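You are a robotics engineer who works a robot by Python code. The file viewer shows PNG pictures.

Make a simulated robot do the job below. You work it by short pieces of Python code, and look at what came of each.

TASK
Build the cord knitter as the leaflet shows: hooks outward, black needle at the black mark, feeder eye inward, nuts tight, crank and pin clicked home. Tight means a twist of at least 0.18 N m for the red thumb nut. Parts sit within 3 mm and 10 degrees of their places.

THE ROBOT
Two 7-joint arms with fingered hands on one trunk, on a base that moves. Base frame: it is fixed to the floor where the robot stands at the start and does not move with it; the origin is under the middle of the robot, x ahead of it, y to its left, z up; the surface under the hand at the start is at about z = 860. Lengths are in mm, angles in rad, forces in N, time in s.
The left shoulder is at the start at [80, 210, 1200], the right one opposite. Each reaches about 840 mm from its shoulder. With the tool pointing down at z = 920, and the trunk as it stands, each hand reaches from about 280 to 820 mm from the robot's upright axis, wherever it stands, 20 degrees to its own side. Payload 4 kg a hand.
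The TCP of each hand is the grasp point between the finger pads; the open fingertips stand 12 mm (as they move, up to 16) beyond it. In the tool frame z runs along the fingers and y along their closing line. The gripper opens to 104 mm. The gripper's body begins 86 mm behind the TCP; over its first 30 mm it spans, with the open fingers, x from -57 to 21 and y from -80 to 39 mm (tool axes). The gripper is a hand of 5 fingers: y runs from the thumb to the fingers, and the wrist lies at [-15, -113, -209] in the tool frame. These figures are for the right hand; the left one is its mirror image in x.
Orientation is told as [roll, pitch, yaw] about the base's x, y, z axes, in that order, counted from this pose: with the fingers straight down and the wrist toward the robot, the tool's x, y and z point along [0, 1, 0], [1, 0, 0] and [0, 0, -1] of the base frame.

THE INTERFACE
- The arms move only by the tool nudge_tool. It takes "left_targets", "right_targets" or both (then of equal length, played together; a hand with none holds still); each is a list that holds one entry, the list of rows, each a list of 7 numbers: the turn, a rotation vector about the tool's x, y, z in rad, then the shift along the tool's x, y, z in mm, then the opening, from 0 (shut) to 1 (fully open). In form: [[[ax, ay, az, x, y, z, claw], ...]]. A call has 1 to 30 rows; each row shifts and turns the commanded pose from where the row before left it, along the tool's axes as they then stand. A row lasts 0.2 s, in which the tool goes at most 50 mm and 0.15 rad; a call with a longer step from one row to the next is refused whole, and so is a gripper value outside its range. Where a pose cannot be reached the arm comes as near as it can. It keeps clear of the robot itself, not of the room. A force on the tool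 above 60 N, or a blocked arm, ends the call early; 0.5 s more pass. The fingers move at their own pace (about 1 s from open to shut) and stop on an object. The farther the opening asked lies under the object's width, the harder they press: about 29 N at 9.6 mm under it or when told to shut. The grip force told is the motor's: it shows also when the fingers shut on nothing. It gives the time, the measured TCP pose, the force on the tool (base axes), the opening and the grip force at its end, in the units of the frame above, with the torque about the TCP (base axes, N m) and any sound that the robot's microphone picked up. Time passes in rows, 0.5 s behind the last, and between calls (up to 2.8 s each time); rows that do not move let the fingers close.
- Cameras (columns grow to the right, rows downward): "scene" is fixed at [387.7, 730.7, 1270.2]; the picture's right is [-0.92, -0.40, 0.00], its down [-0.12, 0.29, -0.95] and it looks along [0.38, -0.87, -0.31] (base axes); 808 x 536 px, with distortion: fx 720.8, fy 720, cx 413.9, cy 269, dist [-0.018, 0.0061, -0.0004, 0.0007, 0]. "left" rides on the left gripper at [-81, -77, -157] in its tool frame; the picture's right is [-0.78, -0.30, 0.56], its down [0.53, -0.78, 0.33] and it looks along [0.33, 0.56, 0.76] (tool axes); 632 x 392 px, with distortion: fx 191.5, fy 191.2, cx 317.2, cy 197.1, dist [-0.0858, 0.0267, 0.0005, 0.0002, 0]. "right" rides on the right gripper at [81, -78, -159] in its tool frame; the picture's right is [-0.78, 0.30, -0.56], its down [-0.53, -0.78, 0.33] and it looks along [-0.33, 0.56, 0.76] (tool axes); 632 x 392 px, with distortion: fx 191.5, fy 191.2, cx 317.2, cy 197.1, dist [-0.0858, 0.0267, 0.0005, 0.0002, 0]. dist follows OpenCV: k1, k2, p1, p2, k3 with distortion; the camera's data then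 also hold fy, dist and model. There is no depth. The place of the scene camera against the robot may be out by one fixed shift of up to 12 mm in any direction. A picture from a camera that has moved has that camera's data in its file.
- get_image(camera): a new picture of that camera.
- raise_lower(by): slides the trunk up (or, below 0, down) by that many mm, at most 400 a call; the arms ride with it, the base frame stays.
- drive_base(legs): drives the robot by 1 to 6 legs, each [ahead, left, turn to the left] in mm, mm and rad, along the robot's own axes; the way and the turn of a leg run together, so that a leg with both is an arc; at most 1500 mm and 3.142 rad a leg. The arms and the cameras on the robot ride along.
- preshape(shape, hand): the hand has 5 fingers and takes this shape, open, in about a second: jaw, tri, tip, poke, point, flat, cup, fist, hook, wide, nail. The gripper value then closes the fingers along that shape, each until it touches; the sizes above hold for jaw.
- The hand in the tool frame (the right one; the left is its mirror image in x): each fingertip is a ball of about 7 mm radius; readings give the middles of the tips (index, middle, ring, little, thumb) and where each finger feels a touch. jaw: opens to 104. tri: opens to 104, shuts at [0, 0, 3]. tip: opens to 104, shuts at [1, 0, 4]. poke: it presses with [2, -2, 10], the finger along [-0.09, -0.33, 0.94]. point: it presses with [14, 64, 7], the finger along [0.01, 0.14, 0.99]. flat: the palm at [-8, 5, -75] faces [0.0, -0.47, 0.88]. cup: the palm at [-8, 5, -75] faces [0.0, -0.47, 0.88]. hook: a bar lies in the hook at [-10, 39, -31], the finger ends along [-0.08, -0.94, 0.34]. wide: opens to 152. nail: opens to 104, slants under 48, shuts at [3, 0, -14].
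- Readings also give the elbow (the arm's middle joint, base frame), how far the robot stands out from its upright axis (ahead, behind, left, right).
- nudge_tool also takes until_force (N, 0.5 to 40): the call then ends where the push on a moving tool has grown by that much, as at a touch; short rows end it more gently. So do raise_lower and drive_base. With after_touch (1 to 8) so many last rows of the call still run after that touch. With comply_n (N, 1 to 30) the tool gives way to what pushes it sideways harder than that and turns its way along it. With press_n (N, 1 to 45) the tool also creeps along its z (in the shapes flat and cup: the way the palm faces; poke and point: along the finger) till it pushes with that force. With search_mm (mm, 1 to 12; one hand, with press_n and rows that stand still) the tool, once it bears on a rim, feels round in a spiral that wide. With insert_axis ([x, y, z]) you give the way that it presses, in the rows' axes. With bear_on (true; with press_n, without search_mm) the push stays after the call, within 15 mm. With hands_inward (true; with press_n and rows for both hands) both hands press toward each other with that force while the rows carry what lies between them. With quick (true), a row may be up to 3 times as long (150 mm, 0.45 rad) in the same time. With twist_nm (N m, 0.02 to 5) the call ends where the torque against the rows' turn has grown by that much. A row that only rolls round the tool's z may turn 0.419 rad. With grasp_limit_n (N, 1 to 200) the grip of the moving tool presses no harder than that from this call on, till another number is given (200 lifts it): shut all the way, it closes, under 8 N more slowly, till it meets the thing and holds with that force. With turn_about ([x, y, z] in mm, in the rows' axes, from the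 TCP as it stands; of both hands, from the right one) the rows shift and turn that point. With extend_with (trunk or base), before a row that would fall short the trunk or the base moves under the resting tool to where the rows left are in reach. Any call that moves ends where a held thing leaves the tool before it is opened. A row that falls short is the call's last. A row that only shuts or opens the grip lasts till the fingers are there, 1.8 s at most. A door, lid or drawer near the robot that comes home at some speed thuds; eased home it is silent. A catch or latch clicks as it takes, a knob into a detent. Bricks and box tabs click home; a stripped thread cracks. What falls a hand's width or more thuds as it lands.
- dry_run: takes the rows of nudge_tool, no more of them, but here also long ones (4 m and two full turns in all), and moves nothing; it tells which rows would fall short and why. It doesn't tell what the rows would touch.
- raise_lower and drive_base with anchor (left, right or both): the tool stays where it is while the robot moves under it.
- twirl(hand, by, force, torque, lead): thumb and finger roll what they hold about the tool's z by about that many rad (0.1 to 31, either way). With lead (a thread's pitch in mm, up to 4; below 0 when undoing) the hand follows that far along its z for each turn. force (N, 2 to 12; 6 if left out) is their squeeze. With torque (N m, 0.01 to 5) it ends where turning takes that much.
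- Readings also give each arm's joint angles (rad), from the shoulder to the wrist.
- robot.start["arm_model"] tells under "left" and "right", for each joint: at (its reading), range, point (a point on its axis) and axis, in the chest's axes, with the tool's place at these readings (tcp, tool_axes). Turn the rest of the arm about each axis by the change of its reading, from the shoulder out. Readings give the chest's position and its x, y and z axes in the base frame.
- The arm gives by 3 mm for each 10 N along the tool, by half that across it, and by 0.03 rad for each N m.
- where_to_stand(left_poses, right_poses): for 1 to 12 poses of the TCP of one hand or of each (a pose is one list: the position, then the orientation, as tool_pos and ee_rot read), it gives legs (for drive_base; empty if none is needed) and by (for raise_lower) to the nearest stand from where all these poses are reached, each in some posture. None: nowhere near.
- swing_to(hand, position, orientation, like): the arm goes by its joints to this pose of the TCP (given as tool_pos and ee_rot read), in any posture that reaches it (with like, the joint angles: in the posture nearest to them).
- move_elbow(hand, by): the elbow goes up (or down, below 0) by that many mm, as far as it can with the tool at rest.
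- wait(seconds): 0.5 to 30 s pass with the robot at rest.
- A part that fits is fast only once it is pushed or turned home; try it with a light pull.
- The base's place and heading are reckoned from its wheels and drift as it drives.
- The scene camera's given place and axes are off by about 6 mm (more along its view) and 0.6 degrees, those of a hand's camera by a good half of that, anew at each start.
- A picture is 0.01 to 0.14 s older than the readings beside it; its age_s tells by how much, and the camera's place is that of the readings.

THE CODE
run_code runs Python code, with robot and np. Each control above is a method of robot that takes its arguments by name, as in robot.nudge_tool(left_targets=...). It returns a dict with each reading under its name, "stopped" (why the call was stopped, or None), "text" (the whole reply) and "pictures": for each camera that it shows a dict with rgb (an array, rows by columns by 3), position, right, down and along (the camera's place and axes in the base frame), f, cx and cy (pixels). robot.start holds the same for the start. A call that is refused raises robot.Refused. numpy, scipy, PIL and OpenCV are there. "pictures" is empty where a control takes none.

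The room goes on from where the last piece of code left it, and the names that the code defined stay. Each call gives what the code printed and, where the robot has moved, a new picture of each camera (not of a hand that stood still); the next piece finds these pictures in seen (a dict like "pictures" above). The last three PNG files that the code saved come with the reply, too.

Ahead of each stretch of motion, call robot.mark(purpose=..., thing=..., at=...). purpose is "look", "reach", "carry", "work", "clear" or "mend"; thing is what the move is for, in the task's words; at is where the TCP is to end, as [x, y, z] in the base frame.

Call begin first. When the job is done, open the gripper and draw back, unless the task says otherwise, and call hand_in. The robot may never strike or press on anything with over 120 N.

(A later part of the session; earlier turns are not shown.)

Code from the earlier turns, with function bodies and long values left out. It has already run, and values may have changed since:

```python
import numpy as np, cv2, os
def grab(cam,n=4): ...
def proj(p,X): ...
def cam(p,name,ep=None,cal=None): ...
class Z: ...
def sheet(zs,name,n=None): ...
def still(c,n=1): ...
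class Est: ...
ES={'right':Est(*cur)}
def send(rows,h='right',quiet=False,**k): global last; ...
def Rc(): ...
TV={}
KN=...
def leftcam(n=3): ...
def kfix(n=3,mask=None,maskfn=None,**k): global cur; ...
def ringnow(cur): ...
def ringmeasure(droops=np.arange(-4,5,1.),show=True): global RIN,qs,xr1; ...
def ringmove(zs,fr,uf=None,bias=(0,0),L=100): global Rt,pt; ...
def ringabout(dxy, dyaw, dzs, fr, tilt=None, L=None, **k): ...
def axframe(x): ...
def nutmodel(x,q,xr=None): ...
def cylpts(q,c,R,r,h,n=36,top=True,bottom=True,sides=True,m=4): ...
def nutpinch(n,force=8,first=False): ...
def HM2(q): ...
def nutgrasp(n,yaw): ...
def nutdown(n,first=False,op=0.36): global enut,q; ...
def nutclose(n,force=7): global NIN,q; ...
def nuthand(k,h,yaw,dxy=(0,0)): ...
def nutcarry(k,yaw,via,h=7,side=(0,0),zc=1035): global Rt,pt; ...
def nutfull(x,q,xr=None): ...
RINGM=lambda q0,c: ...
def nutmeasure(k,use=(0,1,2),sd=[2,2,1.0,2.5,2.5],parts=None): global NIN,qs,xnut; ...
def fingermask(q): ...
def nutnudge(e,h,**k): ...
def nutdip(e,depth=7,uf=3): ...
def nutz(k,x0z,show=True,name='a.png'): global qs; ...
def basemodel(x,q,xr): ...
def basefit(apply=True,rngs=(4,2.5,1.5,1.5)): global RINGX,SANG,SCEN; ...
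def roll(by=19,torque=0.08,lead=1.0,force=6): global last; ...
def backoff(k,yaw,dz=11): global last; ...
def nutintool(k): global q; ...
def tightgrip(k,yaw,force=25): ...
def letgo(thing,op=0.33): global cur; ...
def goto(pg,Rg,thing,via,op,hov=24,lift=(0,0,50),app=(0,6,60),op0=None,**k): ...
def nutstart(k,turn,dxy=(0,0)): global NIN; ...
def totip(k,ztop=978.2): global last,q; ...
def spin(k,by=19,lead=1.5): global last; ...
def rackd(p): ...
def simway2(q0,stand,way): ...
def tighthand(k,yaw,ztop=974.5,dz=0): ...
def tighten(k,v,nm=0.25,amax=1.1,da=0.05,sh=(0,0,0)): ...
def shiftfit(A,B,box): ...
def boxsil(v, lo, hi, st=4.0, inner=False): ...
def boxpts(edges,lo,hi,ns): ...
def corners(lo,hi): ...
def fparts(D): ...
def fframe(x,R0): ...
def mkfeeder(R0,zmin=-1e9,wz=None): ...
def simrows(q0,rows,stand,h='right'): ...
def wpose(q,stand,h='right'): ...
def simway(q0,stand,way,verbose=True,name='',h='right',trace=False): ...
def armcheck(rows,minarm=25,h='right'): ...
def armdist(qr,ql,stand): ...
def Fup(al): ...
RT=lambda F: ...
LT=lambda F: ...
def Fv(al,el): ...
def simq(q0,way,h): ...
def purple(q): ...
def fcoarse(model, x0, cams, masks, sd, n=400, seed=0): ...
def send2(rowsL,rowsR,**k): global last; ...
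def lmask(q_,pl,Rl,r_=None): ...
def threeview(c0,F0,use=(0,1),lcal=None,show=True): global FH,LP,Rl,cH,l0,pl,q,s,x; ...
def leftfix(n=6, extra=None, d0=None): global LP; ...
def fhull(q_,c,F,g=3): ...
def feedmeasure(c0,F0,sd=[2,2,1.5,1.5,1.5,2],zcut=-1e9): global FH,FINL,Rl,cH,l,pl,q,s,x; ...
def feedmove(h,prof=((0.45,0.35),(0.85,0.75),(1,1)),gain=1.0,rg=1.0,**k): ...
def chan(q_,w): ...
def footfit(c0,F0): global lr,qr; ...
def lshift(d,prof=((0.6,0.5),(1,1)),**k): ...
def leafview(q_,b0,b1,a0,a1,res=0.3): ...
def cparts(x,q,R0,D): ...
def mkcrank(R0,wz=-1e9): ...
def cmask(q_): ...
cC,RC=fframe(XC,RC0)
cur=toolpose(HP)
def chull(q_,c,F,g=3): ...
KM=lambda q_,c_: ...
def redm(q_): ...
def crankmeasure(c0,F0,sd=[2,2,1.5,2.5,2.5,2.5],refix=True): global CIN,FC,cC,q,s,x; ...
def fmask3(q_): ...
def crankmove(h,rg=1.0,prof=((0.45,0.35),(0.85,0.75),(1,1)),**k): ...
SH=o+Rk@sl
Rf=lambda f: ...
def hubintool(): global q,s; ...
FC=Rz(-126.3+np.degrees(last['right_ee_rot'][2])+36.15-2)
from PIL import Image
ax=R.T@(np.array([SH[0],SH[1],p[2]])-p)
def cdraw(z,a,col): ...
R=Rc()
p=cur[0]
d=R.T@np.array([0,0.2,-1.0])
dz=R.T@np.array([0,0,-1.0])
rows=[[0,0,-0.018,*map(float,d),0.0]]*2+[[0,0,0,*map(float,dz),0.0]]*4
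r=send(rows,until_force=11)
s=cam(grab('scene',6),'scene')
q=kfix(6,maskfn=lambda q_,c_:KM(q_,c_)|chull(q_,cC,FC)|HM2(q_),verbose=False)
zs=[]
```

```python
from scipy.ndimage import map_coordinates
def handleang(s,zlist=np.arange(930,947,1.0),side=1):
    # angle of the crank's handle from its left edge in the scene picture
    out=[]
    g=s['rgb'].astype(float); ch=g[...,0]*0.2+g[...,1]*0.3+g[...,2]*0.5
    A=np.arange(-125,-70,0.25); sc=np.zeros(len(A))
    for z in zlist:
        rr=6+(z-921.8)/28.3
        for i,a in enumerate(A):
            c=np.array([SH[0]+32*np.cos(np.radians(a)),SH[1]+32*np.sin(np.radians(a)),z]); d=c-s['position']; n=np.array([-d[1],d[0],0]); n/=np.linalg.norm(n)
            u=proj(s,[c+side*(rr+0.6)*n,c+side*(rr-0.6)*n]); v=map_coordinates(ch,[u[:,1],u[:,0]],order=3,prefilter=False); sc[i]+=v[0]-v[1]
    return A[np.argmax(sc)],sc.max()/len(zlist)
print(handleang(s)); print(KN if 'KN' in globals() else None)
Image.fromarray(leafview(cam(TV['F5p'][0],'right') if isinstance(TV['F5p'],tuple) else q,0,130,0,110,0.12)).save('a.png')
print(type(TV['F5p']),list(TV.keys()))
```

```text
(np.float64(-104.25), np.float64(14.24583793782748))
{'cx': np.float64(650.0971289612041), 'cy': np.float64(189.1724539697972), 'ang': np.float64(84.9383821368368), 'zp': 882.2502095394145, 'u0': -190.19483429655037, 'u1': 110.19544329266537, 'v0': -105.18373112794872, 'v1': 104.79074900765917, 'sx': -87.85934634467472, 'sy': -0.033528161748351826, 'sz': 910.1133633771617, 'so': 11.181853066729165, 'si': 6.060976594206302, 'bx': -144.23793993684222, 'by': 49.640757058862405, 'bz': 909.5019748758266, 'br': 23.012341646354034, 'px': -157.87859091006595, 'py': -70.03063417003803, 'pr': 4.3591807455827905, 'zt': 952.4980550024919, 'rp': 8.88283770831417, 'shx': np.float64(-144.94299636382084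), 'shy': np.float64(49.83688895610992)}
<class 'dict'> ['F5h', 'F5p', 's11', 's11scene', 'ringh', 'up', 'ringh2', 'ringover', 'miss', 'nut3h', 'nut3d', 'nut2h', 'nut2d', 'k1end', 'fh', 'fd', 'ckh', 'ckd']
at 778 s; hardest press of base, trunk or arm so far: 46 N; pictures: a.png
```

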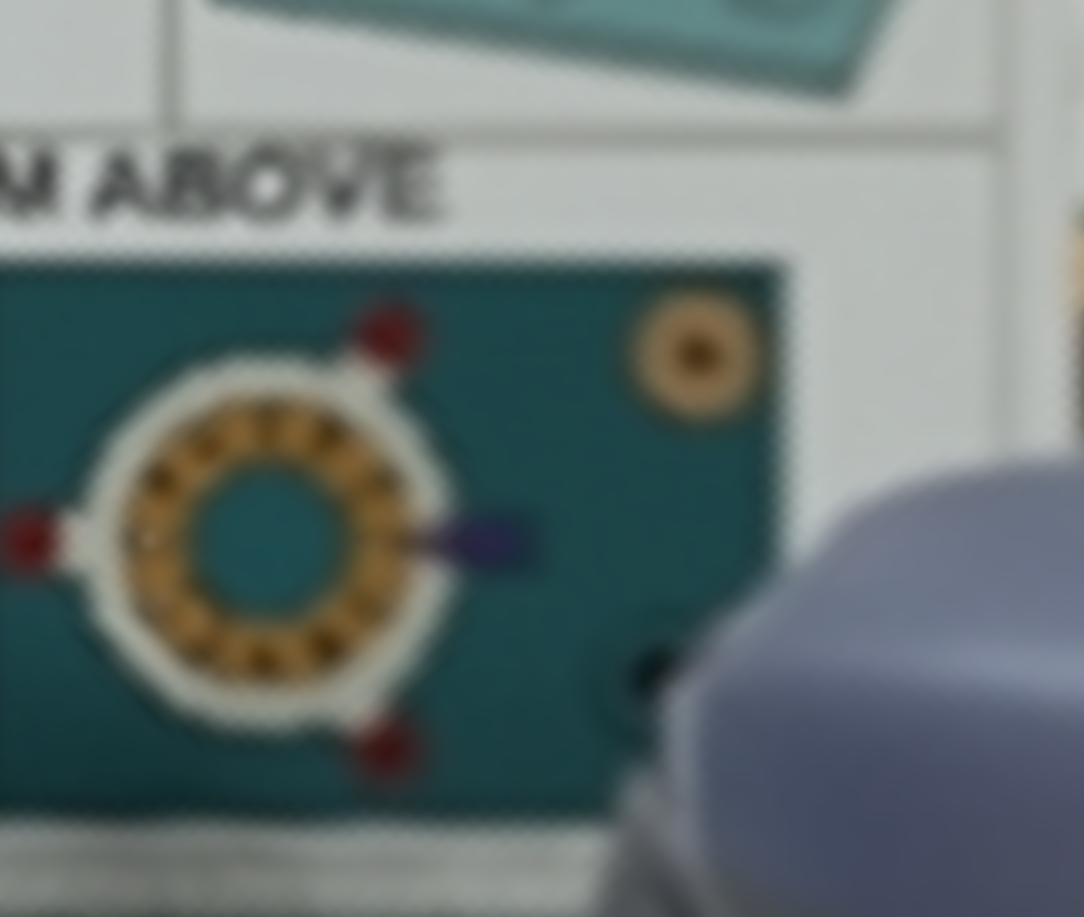

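```python
ES['right']=Est(cur[0],Rc()); ES['right'].L=0
R=Rc(); p=cur[0]; ax=R.T@(np.array([SH[0],SH[1]+1.5,p[2]])-p); print(ax)
robot.mark(purpose='mend',thing='crank',at=p.tolist())
r=send([[0,0,-0.065,0,0,0,0.0]]*6,twist_nm=0.35,turn_about=[float(ax[0]),float(ax[1]),0.0]); print(r.get('heard'),r.get('right_touch'),r['right_fingertips'])
def ckview():
    global s,q
    s=cam(grab('scene',6),'scene'); q=kfix(6,maskfn=lambda q_,c_:KM(q_,c_)|chull(q_,cC,FC)|HM2(q_),verbose=False)
    zs=[]
    for p_,hf,sc in((s,40,10),(q,40,10)):
        z=Z(p_,np.array([SH[0],SH[1]-12,930.]),hf,sc,1.3)
        cdraw(z,-95,(0,255,0)); z.circ([SH[0],SH[1],924.8],11,(255,0,255)); zs.append(z)
    sheet(zs,'a.png',2); print(cur,handleang(s))
ckview()
```

```text
[-1.26  0.98 -0.02]
t 779.3 stop None pos [588.4  48.9 921.9] rpy [ 0.63 -0.4  18.79] F [-0.5, -3.8, 1.3] M [-0.07, -0.09, -0.21] w 14.6 g 18.2 elbow [395.1, -277.1, 1034.0] q [-1.18, -0.178, 0.906, 1.939, -0.363, -1.408, 0.902] tips [8.1, 13.8, 4.2] [4.8, -15.2, 2.2] {'right_touch': [[6.5, 10.8, 3.9], [-5.8, 10.4, 7.9], None, None, [4.6, -11.2, 1.1]], "right joints allow a turn about the tool's z of": [3.142, -1.92], 'hardest press of base, trunk or arm so far': '46 N', 'stops so far': 1}
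None [[6.5, 10.8, 3.9], [-5.8, 10.4, 7.9], None, None, [4.6, -11.2, 1.1]] [[8.1, 13.8, 4.2], [-9.6, 12.9, 3.6], [-24.7, -3.7, -65.7], [-37.5, -4.6, -71.0], [4.8, -15.2, 2.2]]
(array([587.42,  48.03, 921.8 ]), array([[-0.32,  0.95,  0.  ],
       [ 0.95,  0.32,  0.01],
       [ 0.01,  0.01, -1.  ]])) (np.float64(-120.0), np.float64(6.76140388363111))
at 779 s; hardest press of base, trunk or arm so far: 46 N; pictures: scene, right, a.png
```

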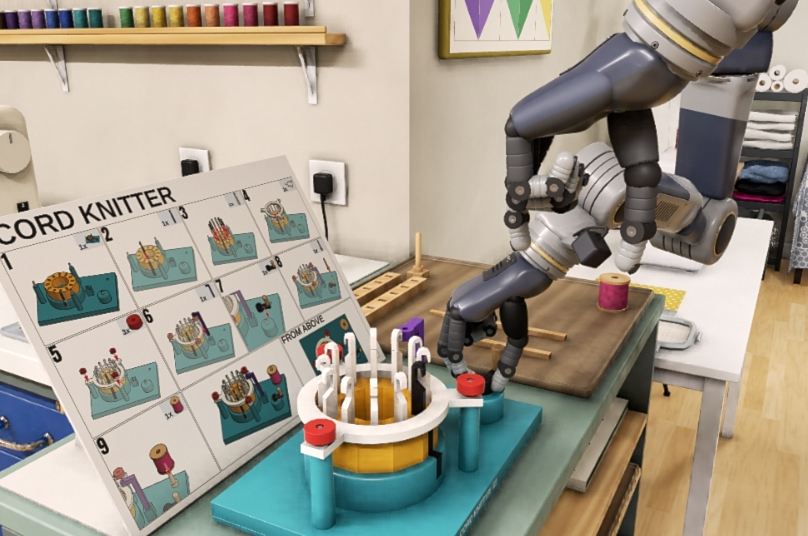

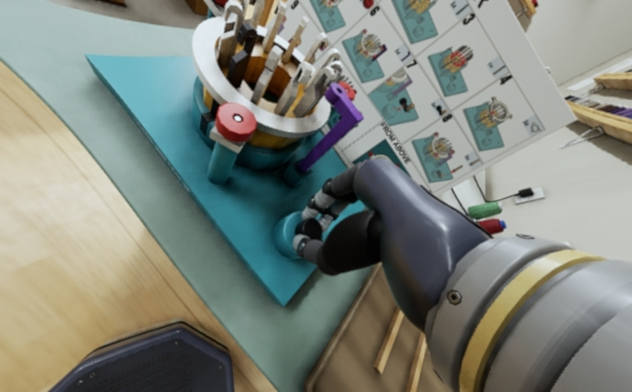

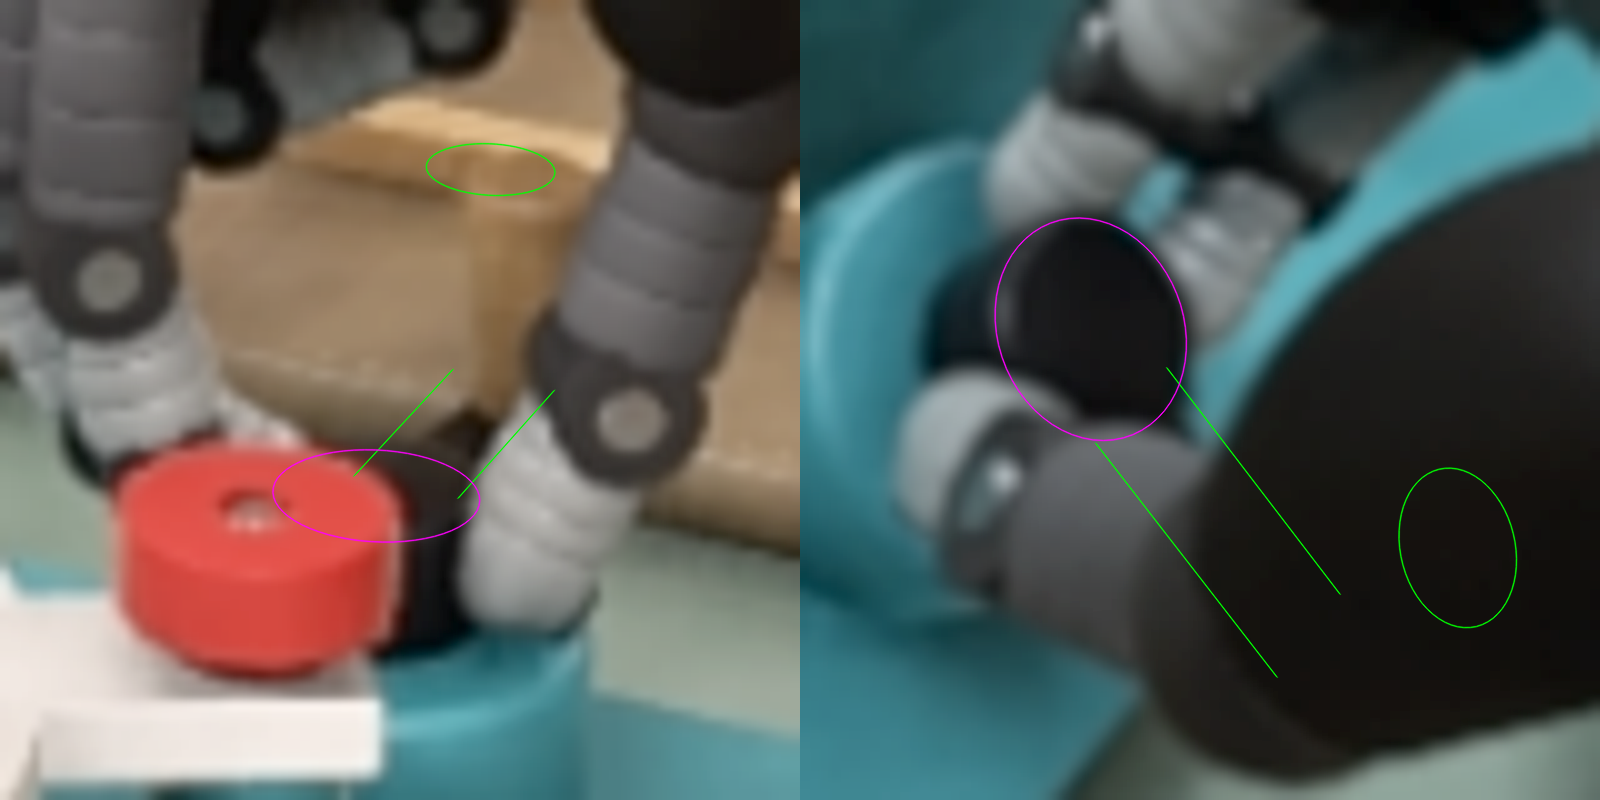

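```python
R=Rc(); p=cur[0]; ax=R.T@(np.array([SH[0],SH[1],p[2]])-p); print(ax)
d=R.T@np.array([0,0.0,0.3])
r=send([[0,0,-0.055,*map(float,d),0.0]]*2,turn_about=[float(ax[0]),float(ax[1]),0.0]); print(r.get('heard'),r.get('right_touch'),r['right_fingertips'])
ckview()
```

```text
[1.02 0.61 0.02]
t 780.1 stop None pos [588.7  47.6 921.5] rpy [ 0.52 -0.63 24.64] F [-1.0, -5.1, 1.6] M [-0.08, -0.02, -0.37] w 14.7 g 18.0 elbow [400.1, -290.4, 1039.7] q [-1.173, -0.225, 0.908, 1.957, -0.288, -1.349, 0.82] tips [7.6, 15.8, 4.0] [4.8, -15.2, 2.2] {'right_touch': [[5.8, 11.5, 4.7], [-5.8, 10.2, 8.0], None, None, [4.1, -12.3, 2.7]], "right joints allow a turn about the tool's z of": [3.316, -1.745], 'hardest press of base, trunk or arm so far': '46 N', 'stops so far': 1}
None [[5.8, 11.5, 4.7], [-5.8, 10.2, 8.0], None, None, [4.1, -12.3, 2.7]] [[7.6, 15.8, 4.0], [-10.0, 12.8, 1.7], [-24.7, -3.7, -65.7], [-37.5, -4.6, -71.0], [4.8, -15.2, 2.2]]
(array([587.88,  47.6 , 921.81]), array([[-0.42,  0.91,  0.  ],
       [ 0.91,  0.42,  0.01],
       [ 0.01,  0.01, -1.  ]])) (np.float64(-117.75), np.float64(8.82591688748478))
at 780 s; hardest press of base, trunk or arm so far: 46 N; pictures: scene, right, a.png
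```

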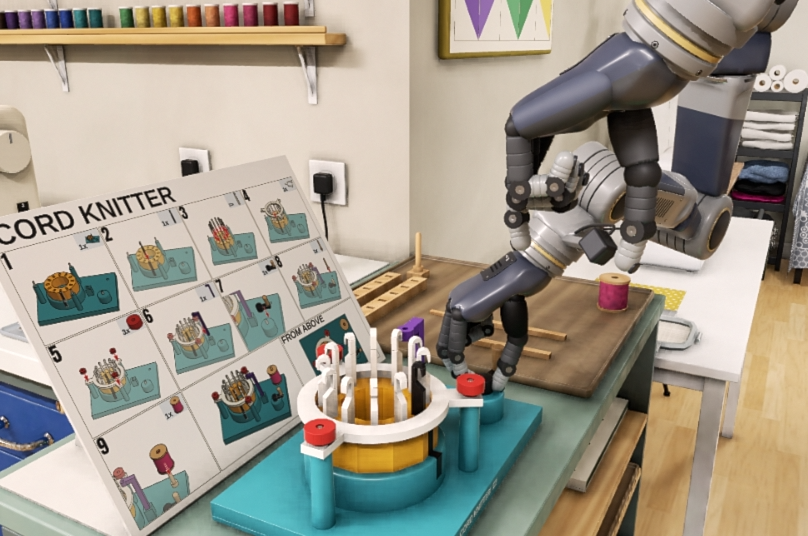

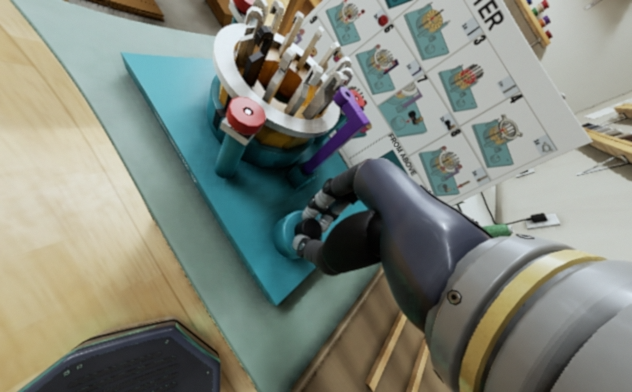

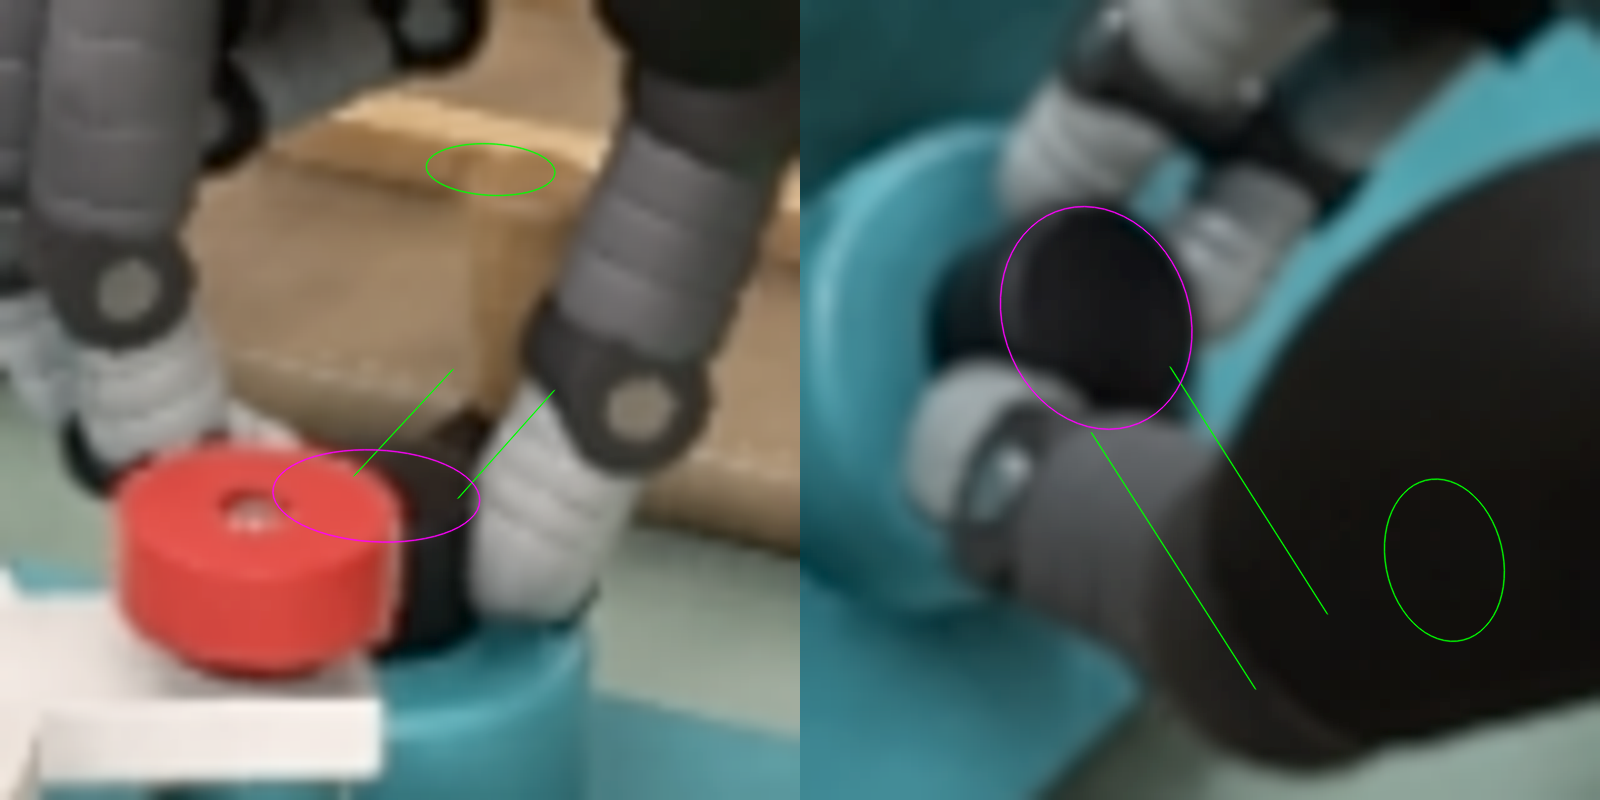

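```python
R=Rc(); p=cur[0]; ax=R.T@(np.array([SH[0],SH[1],p[2]])-p)
robot.mark(purpose='mend',thing='crank',at=(p+[0,0,3]).tolist())
u=R.T@np.array([0,0,0.8])
r=send([[0,0,0.063,0,0,0,0.0]]*3+[[0,0,0,*map(float,u),0.0]]*4,turn_about=[float(ax[0]),float(ax[1]),0.0]); print(r.get('heard'),r.get('right_touch'),r['right_fingertips'])
ckview()
```

```text
t 782.0 stop None pos [587.1  52.9 924.9] rpy [ 0.97 -0.17 14.73] F [-3.0, 0.3, 0.0] M [0.01, 0.01, 0.03] w 13.7 g 16.2 elbow [390.2, -265.8, 1031.6] q [-1.161, -0.126, 0.894, 1.929, -0.417, -1.449, 0.935] tips [9.2, 11.7, 3.2] [-6.8, -14.5, 1.5] {'right_touch': [[6.2, 8.9, 3.3], [-6.6, 11.4, 2.3], None, None, [-5.2, -9.8, 2.3]], "right joints allow a turn about the tool's z of": [3.142, -1.92], 'heard': 'pop', 'hardest press of base, trunk or arm so far': '46 N', 'stops so far': 1}
pop [[6.2, 8.9, 3.3], [-6.6, 11.4, 2.3], None, None, [-5.2, -9.8, 2.3]] [[9.2, 11.7, 3.2], [-7.6, 16.0, 3.5], [-24.7, -3.7, -65.7], [-37.5, -4.6, -71.0], [-6.8, -14.5, 1.5]]
(array([586.3 ,  52.04, 925.13]), array([[-0.26,  0.97, -0.  ],
       [ 0.97,  0.26,  0.02],
       [ 0.02,  0.  , -1.  ]])) (np.float64(-119.5), np.float64(24.504697387435538))
at 782 s; hardest press of base, trunk or arm so far: 46 N; pictures: scene, right, a.png
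```

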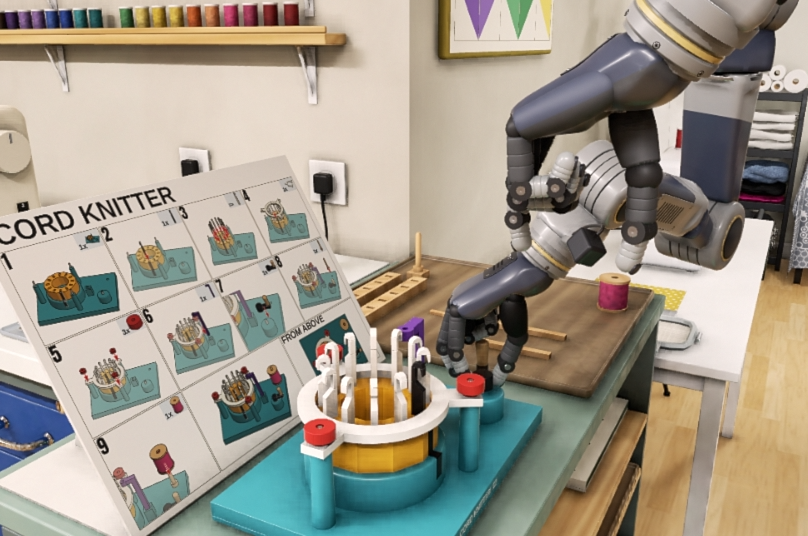

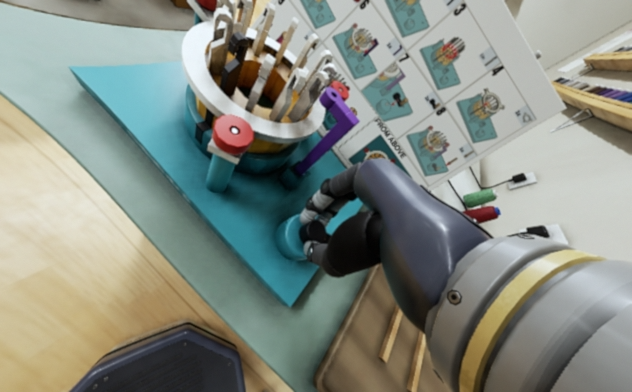

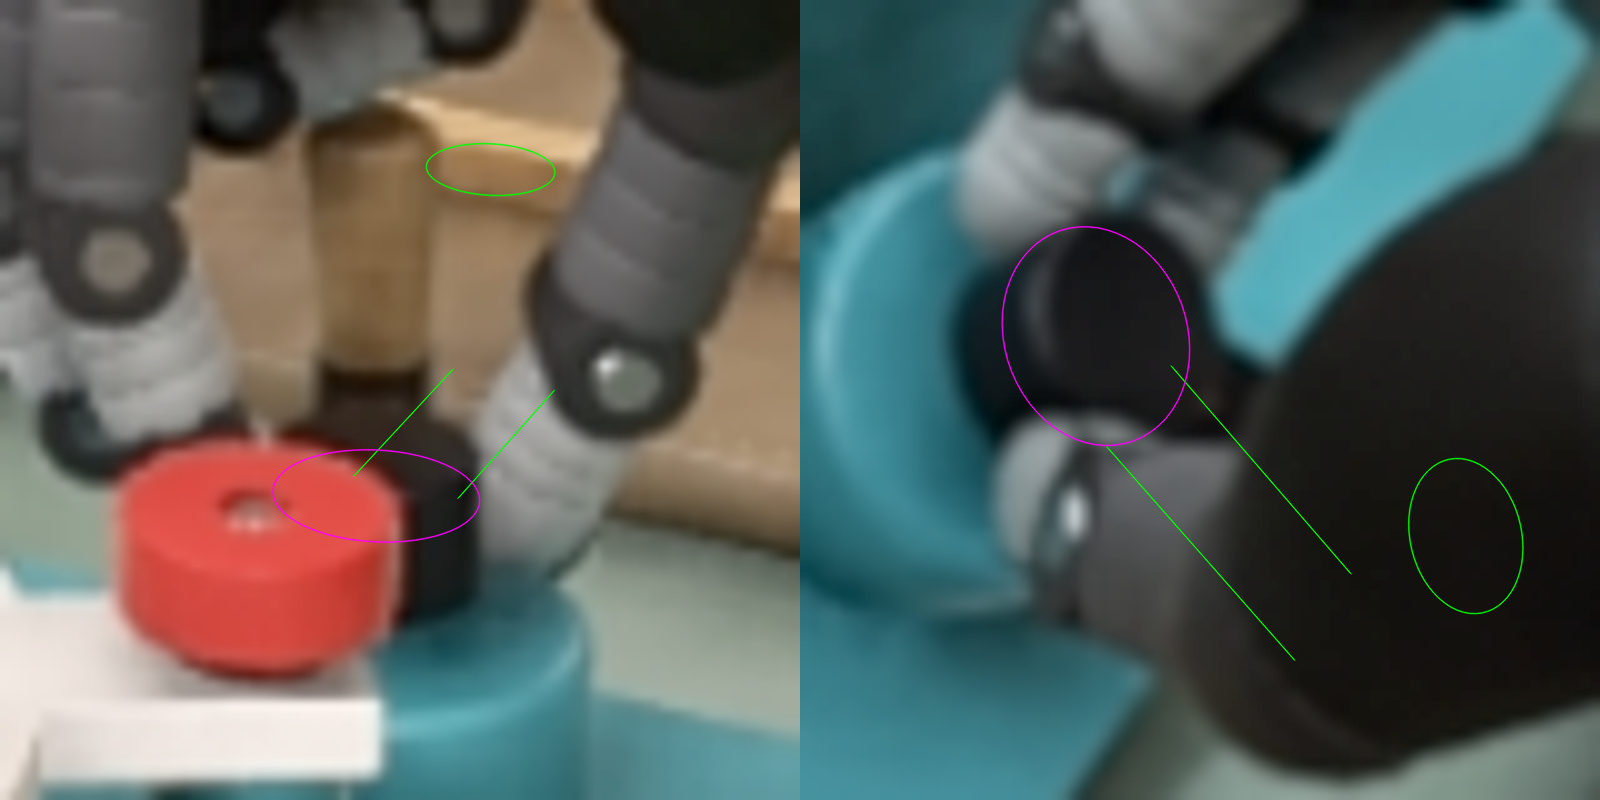

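```python
R=Rc(); p=cur[0]; ax=R.T@(np.array([SH[0],SH[1],p[2]])-p)
u=R.T@np.array([-0.12,-0.2,0.0])
r=send([[0,0,0.07,*map(float,u),0.0]]*4,grasp_limit_n=10,turn_about=[float(ax[0]),float(ax[1]),0.0]); print(r.get('heard'),r.get('right_touch'),r['right_fingertips'])
ckview()
```

```text
t 783.5 stop None pos [588.3  48.7 925.6] rpy [ 0.97 -0.06 -1.26] F [-1.1, -0.7, -0.3] M [0.02, 0.0, 0.01] w 15.0 g 10.5 elbow [367.5, -230.2, 1028.1] q [-1.145, 0.012, 0.885, 1.859, -0.604, -1.585, 1.119] tips [9.1, 13.1, 3.8] [0.6, -16.2, 2.9] {'right_touch': [[6.3, 11.4, 2.4], [-5.1, 11.4, 2.9], None, None, [0.5, -10.2, 2.1]], "right joints allow a turn about the tool's z of": [2.793, -2.269], 'hardest press of base, trunk or arm so far': '46 N', 'stops so far': 1}
None [[6.3, 11.4, 2.4], [-5.1, 11.4, 2.9], None, None, [0.5, -10.2, 2.1]] [[9.1, 13.1, 3.8], [-9.5, 14.8, 3.4], [-24.7, -3.7, -65.7], [-37.5, -4.6, -71.0], [0.6, -16.2, 2.9]]
(array([587.4 ,  49.93, 926.18]), array([[ 0.02,  1.  ,  0.  ],
       [ 1.  , -0.02,  0.02],
       [ 0.02,  0.  , -1.  ]])) (np.float64(-109.0), np.float64(20.34567644786766))
at 784 s; hardest press of base, trunk or arm so far: 46 N; pictures: scene, right, a.png
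```

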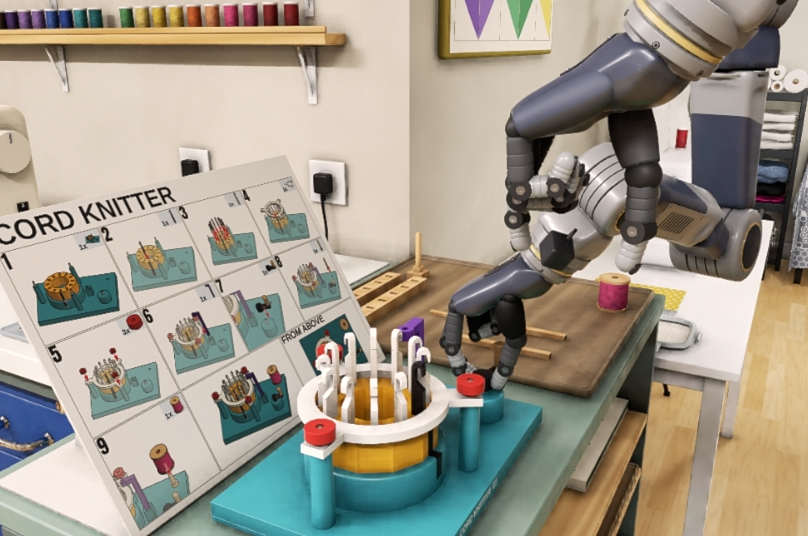

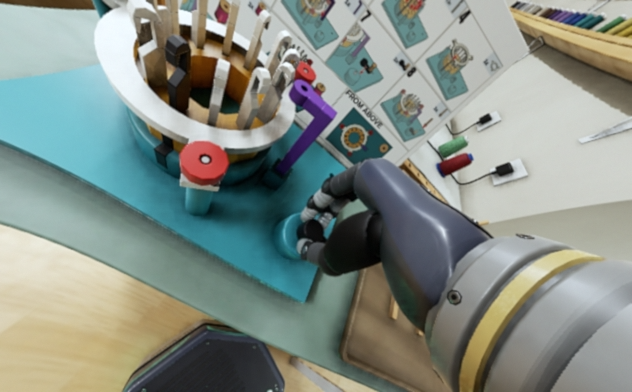

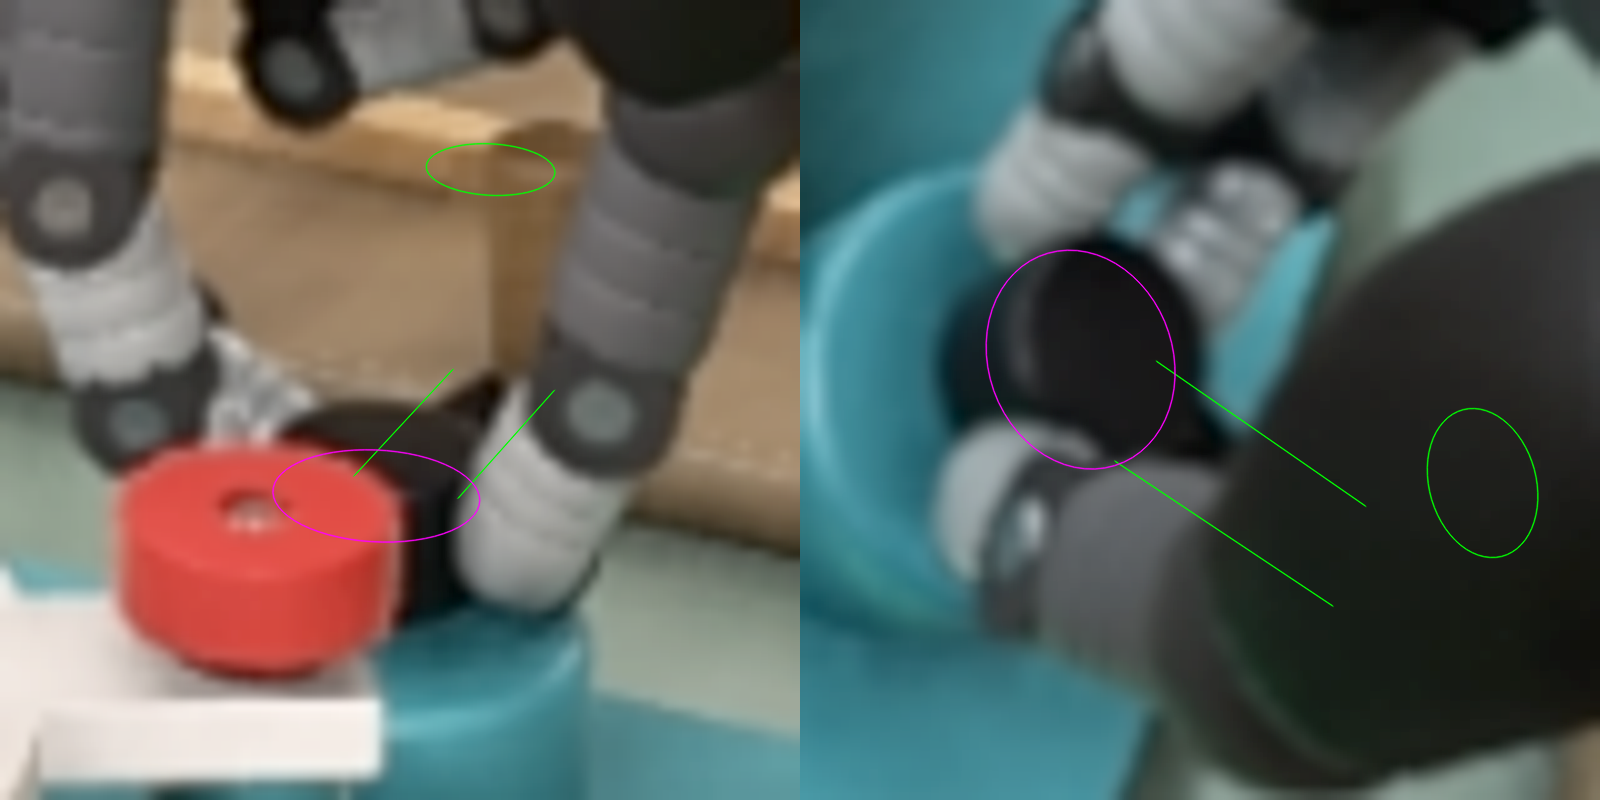

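```python
R=Rc(); p=cur[0]; ax=R.T@(np.array([SH[0],SH[1],p[2]])-p)
u=R.T@np.array([-0.05,0.05,-0.3])
r=send([[0,0,-0.067,*map(float,u),0.0]]*4,turn_about=[float(ax[0]),float(ax[1]),0.0]); print(r.get('heard'),r.get('right_touch'),r['right_fingertips'])
ckview()
```

```text
t 784.8 stop None pos [587.4  49.5 924.6] rpy [ 0.92 -0.46 13.87] F [0.6, 0.8, 0.5] M [0.01, -0.02, -0.03] w 15.1 g 10.0 elbow [391.2, -268.9, 1032.3] q [-1.203, -0.143, 0.916, 1.934, -0.422, -1.461, 0.97] tips [8.7, 13.9, 3.7] [1.5, -15.6, 2.3] {'right_touch': [[6.5, 11.6, 3.5], [-6.0, 10.7, 2.6], None, None, [0.9, -9.8, 2.2]], "right joints allow a turn about the tool's z of": [3.142, -2.094], 'hardest press of base, trunk or arm so far': '46 N', 'stops so far': 1}
None [[6.5, 11.6, 3.5], [-6.0, 10.7, 2.6], None, None, [0.9, -9.8, 2.2]] [[8.7, 13.9, 3.7], [-9.5, 14.8, 3.4], [-24.7, -3.7, -65.7], [-37.5, -4.6, -71.0], [1.5, -15.6, 2.3]]
(array([586.43,  49.4 , 925.29]), array([[-0.24,  0.97,  0.01],
       [ 0.97,  0.24,  0.02],
       [ 0.02,  0.01, -1.  ]])) (np.float64(-96.75), np.float64(10.003296308157356))
at 785 s; hardest press of base, trunk or arm so far: 46 N; pictures: scene, right, a.png
```

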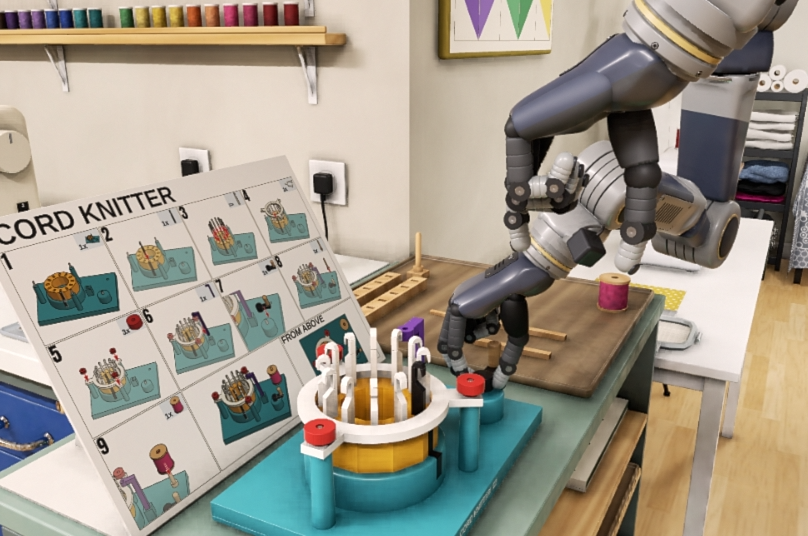

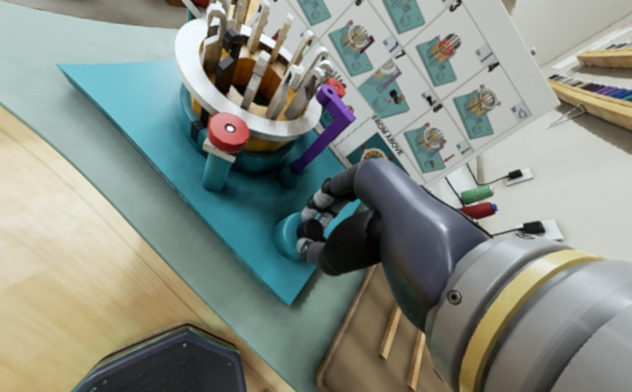

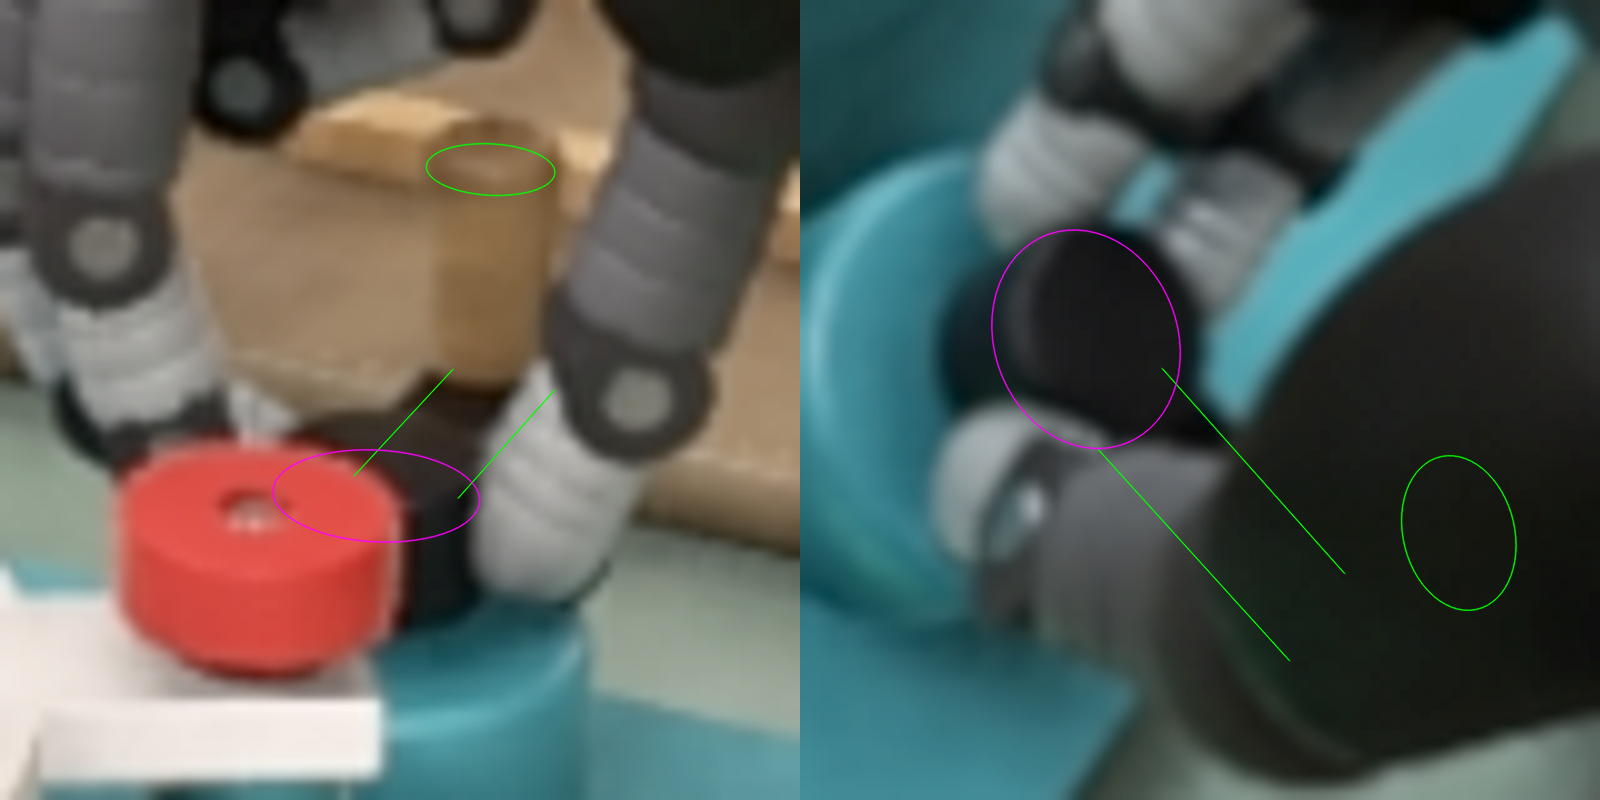

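```python
R=Rc(); p=cur[0]; ax=R.T@(np.array([SH[0],SH[1],p[2]])-p)
robot.mark(purpose='work',thing='crank',at=(p+[0,0,-4]).tolist())
d=R.T@np.array([0.03,0.03,-1.0])
rows=[[0,0,-0.03,*map(float,d),0.0]]*2+[[0,0,0,*map(float,d),0.0]]*5
r=send(rows,until_force=11); print(r.get('heard'),r.get('right_touch'),r['right_fingertips'])
ckview()
```

```text
t 786.4 stop None pos [587.6  49.1 922.4] rpy [ 1.09 -0.46 17.3 ] F [-0.1, 0.6, 10.1] M [0.01, 0.2, 0.02] w 15.2 g 9.8 elbow [394.2, -278.6, 1036.2] q [-1.194, -0.176, 0.913, 1.936, -0.372, -1.415, 0.932] tips [8.7, 13.9, 3.7] [0.6, -15.3, 3.1] {'right_touch': [[6.0, 11.0, 2.6], [-5.6, 11.2, 4.1], None, None, [3.1, -15.2, 6.5]], "right joints allow a turn about the tool's z of": [3.142, -1.92], 'heard': 'snap', 'hardest press of base, trunk or arm so far': '46 N', 'stops so far': 1}
snap [[6.0, 11.0, 2.6], [-5.6, 11.2, 4.1], None, None, [3.1, -15.2, 6.5]] [[8.7, 13.9, 3.7], [-9.5, 14.8, 3.4], [-24.7, -3.7, -65.7], [-37.5, -4.6, -71.0], [0.6, -15.3, 3.1]]
(array([586.34,  49.53, 922.35]), array([[-0.3 ,  0.95,  0.  ],
       [ 0.95,  0.3 ,  0.02],
       [ 0.02,  0.01, -1.  ]])) (np.float64(-92.25), np.float64(14.183579597905707))
at 786 s; hardest press of base, trunk or arm so far: 46 N; pictures: scene, right, a.png
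```

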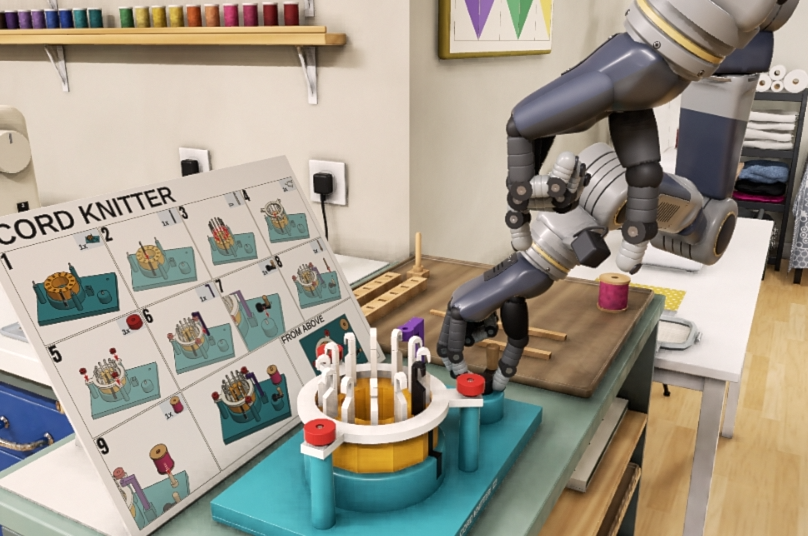

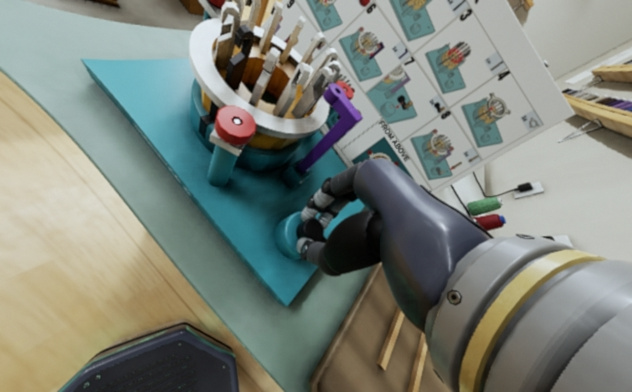

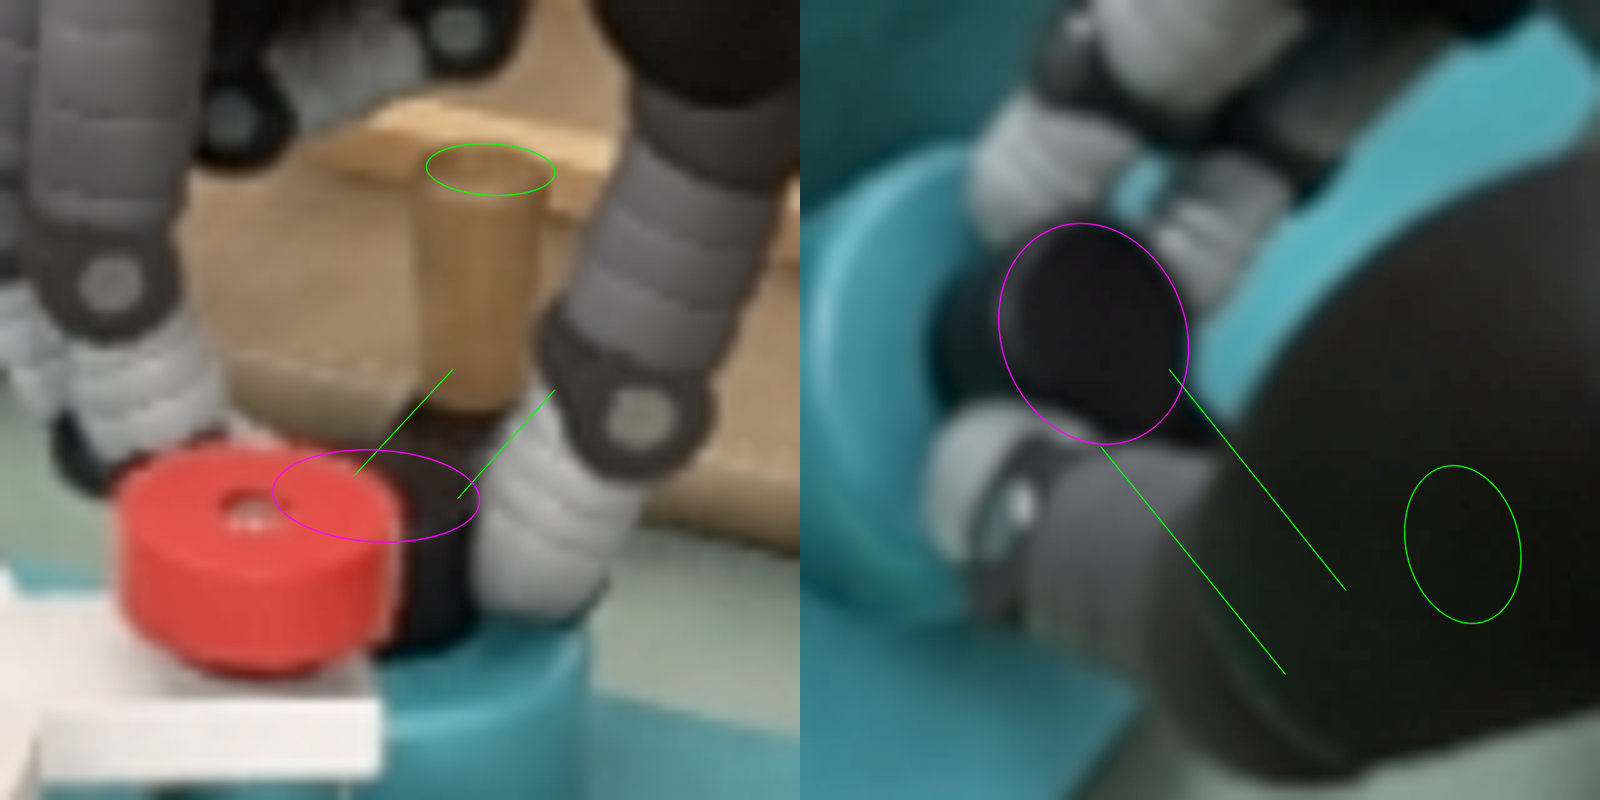

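```python
R=Rc(); u=R.T@np.array([0,0,1.0])
robot.mark(purpose='work',thing='crank',at=cur[0].tolist())
r=send([[0,0,0,*map(float,u*1.3),0.0]]*2+[[0,0,0,*map(float,u*0.55),0.0]]*2+still(0.0,2)); print(r.get('heard'),r.get('right_touch'),r['right_fingertips'])
ckview()
```

```text
t 787.7 stop None pos [587.6  49.  922.5] rpy [ 0.92 -0.4  17.42] F [0.1, 1.8, 2.1] M [-0.01, 0.05, 0.0] w 15.2 g 10.0 elbow [394.2, -278.6, 1036.2] q [-1.192, -0.175, 0.911, 1.939, -0.375, -1.421, 0.93] tips [8.7, 13.9, 3.7] [0.6, -15.3, 3.1] {'left_mean force': [-0.52, -0.47, -0.13], 'right_mean force': [-0.22, 1.61, 1.46], 'right_touch': [[6.8, 11.0, 3.3], [-7.0, 10.6, 2.7], None, None, [1.8, -12.3, 5.5]], "right joints allow a turn about the tool's z of": [3.142, -1.92], 'hardest press of base, trunk or arm so far': '46 N', 'stops so far': 1}
None [[6.8, 11.0, 3.3], [-7.0, 10.6, 2.7], None, None, [1.8, -12.3, 5.5]] [[8.7, 13.9, 3.7], [-9.5, 14.8, 3.4], [-24.7, -3.7, -65.7], [-37.5, -4.6, -71.0], [0.6, -15.3, 3.1]]
(array([586.34,  49.45, 922.35]), array([[-0.3 ,  0.95,  0.  ],
       [ 0.95,  0.3 ,  0.02],
       [ 0.01,  0.01, -1.  ]])) (np.float64(-92.25), np.float64(13.450645513182952))
at 788 s; hardest press of base, trunk or arm so far: 46 N; pictures: scene, a.png
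```

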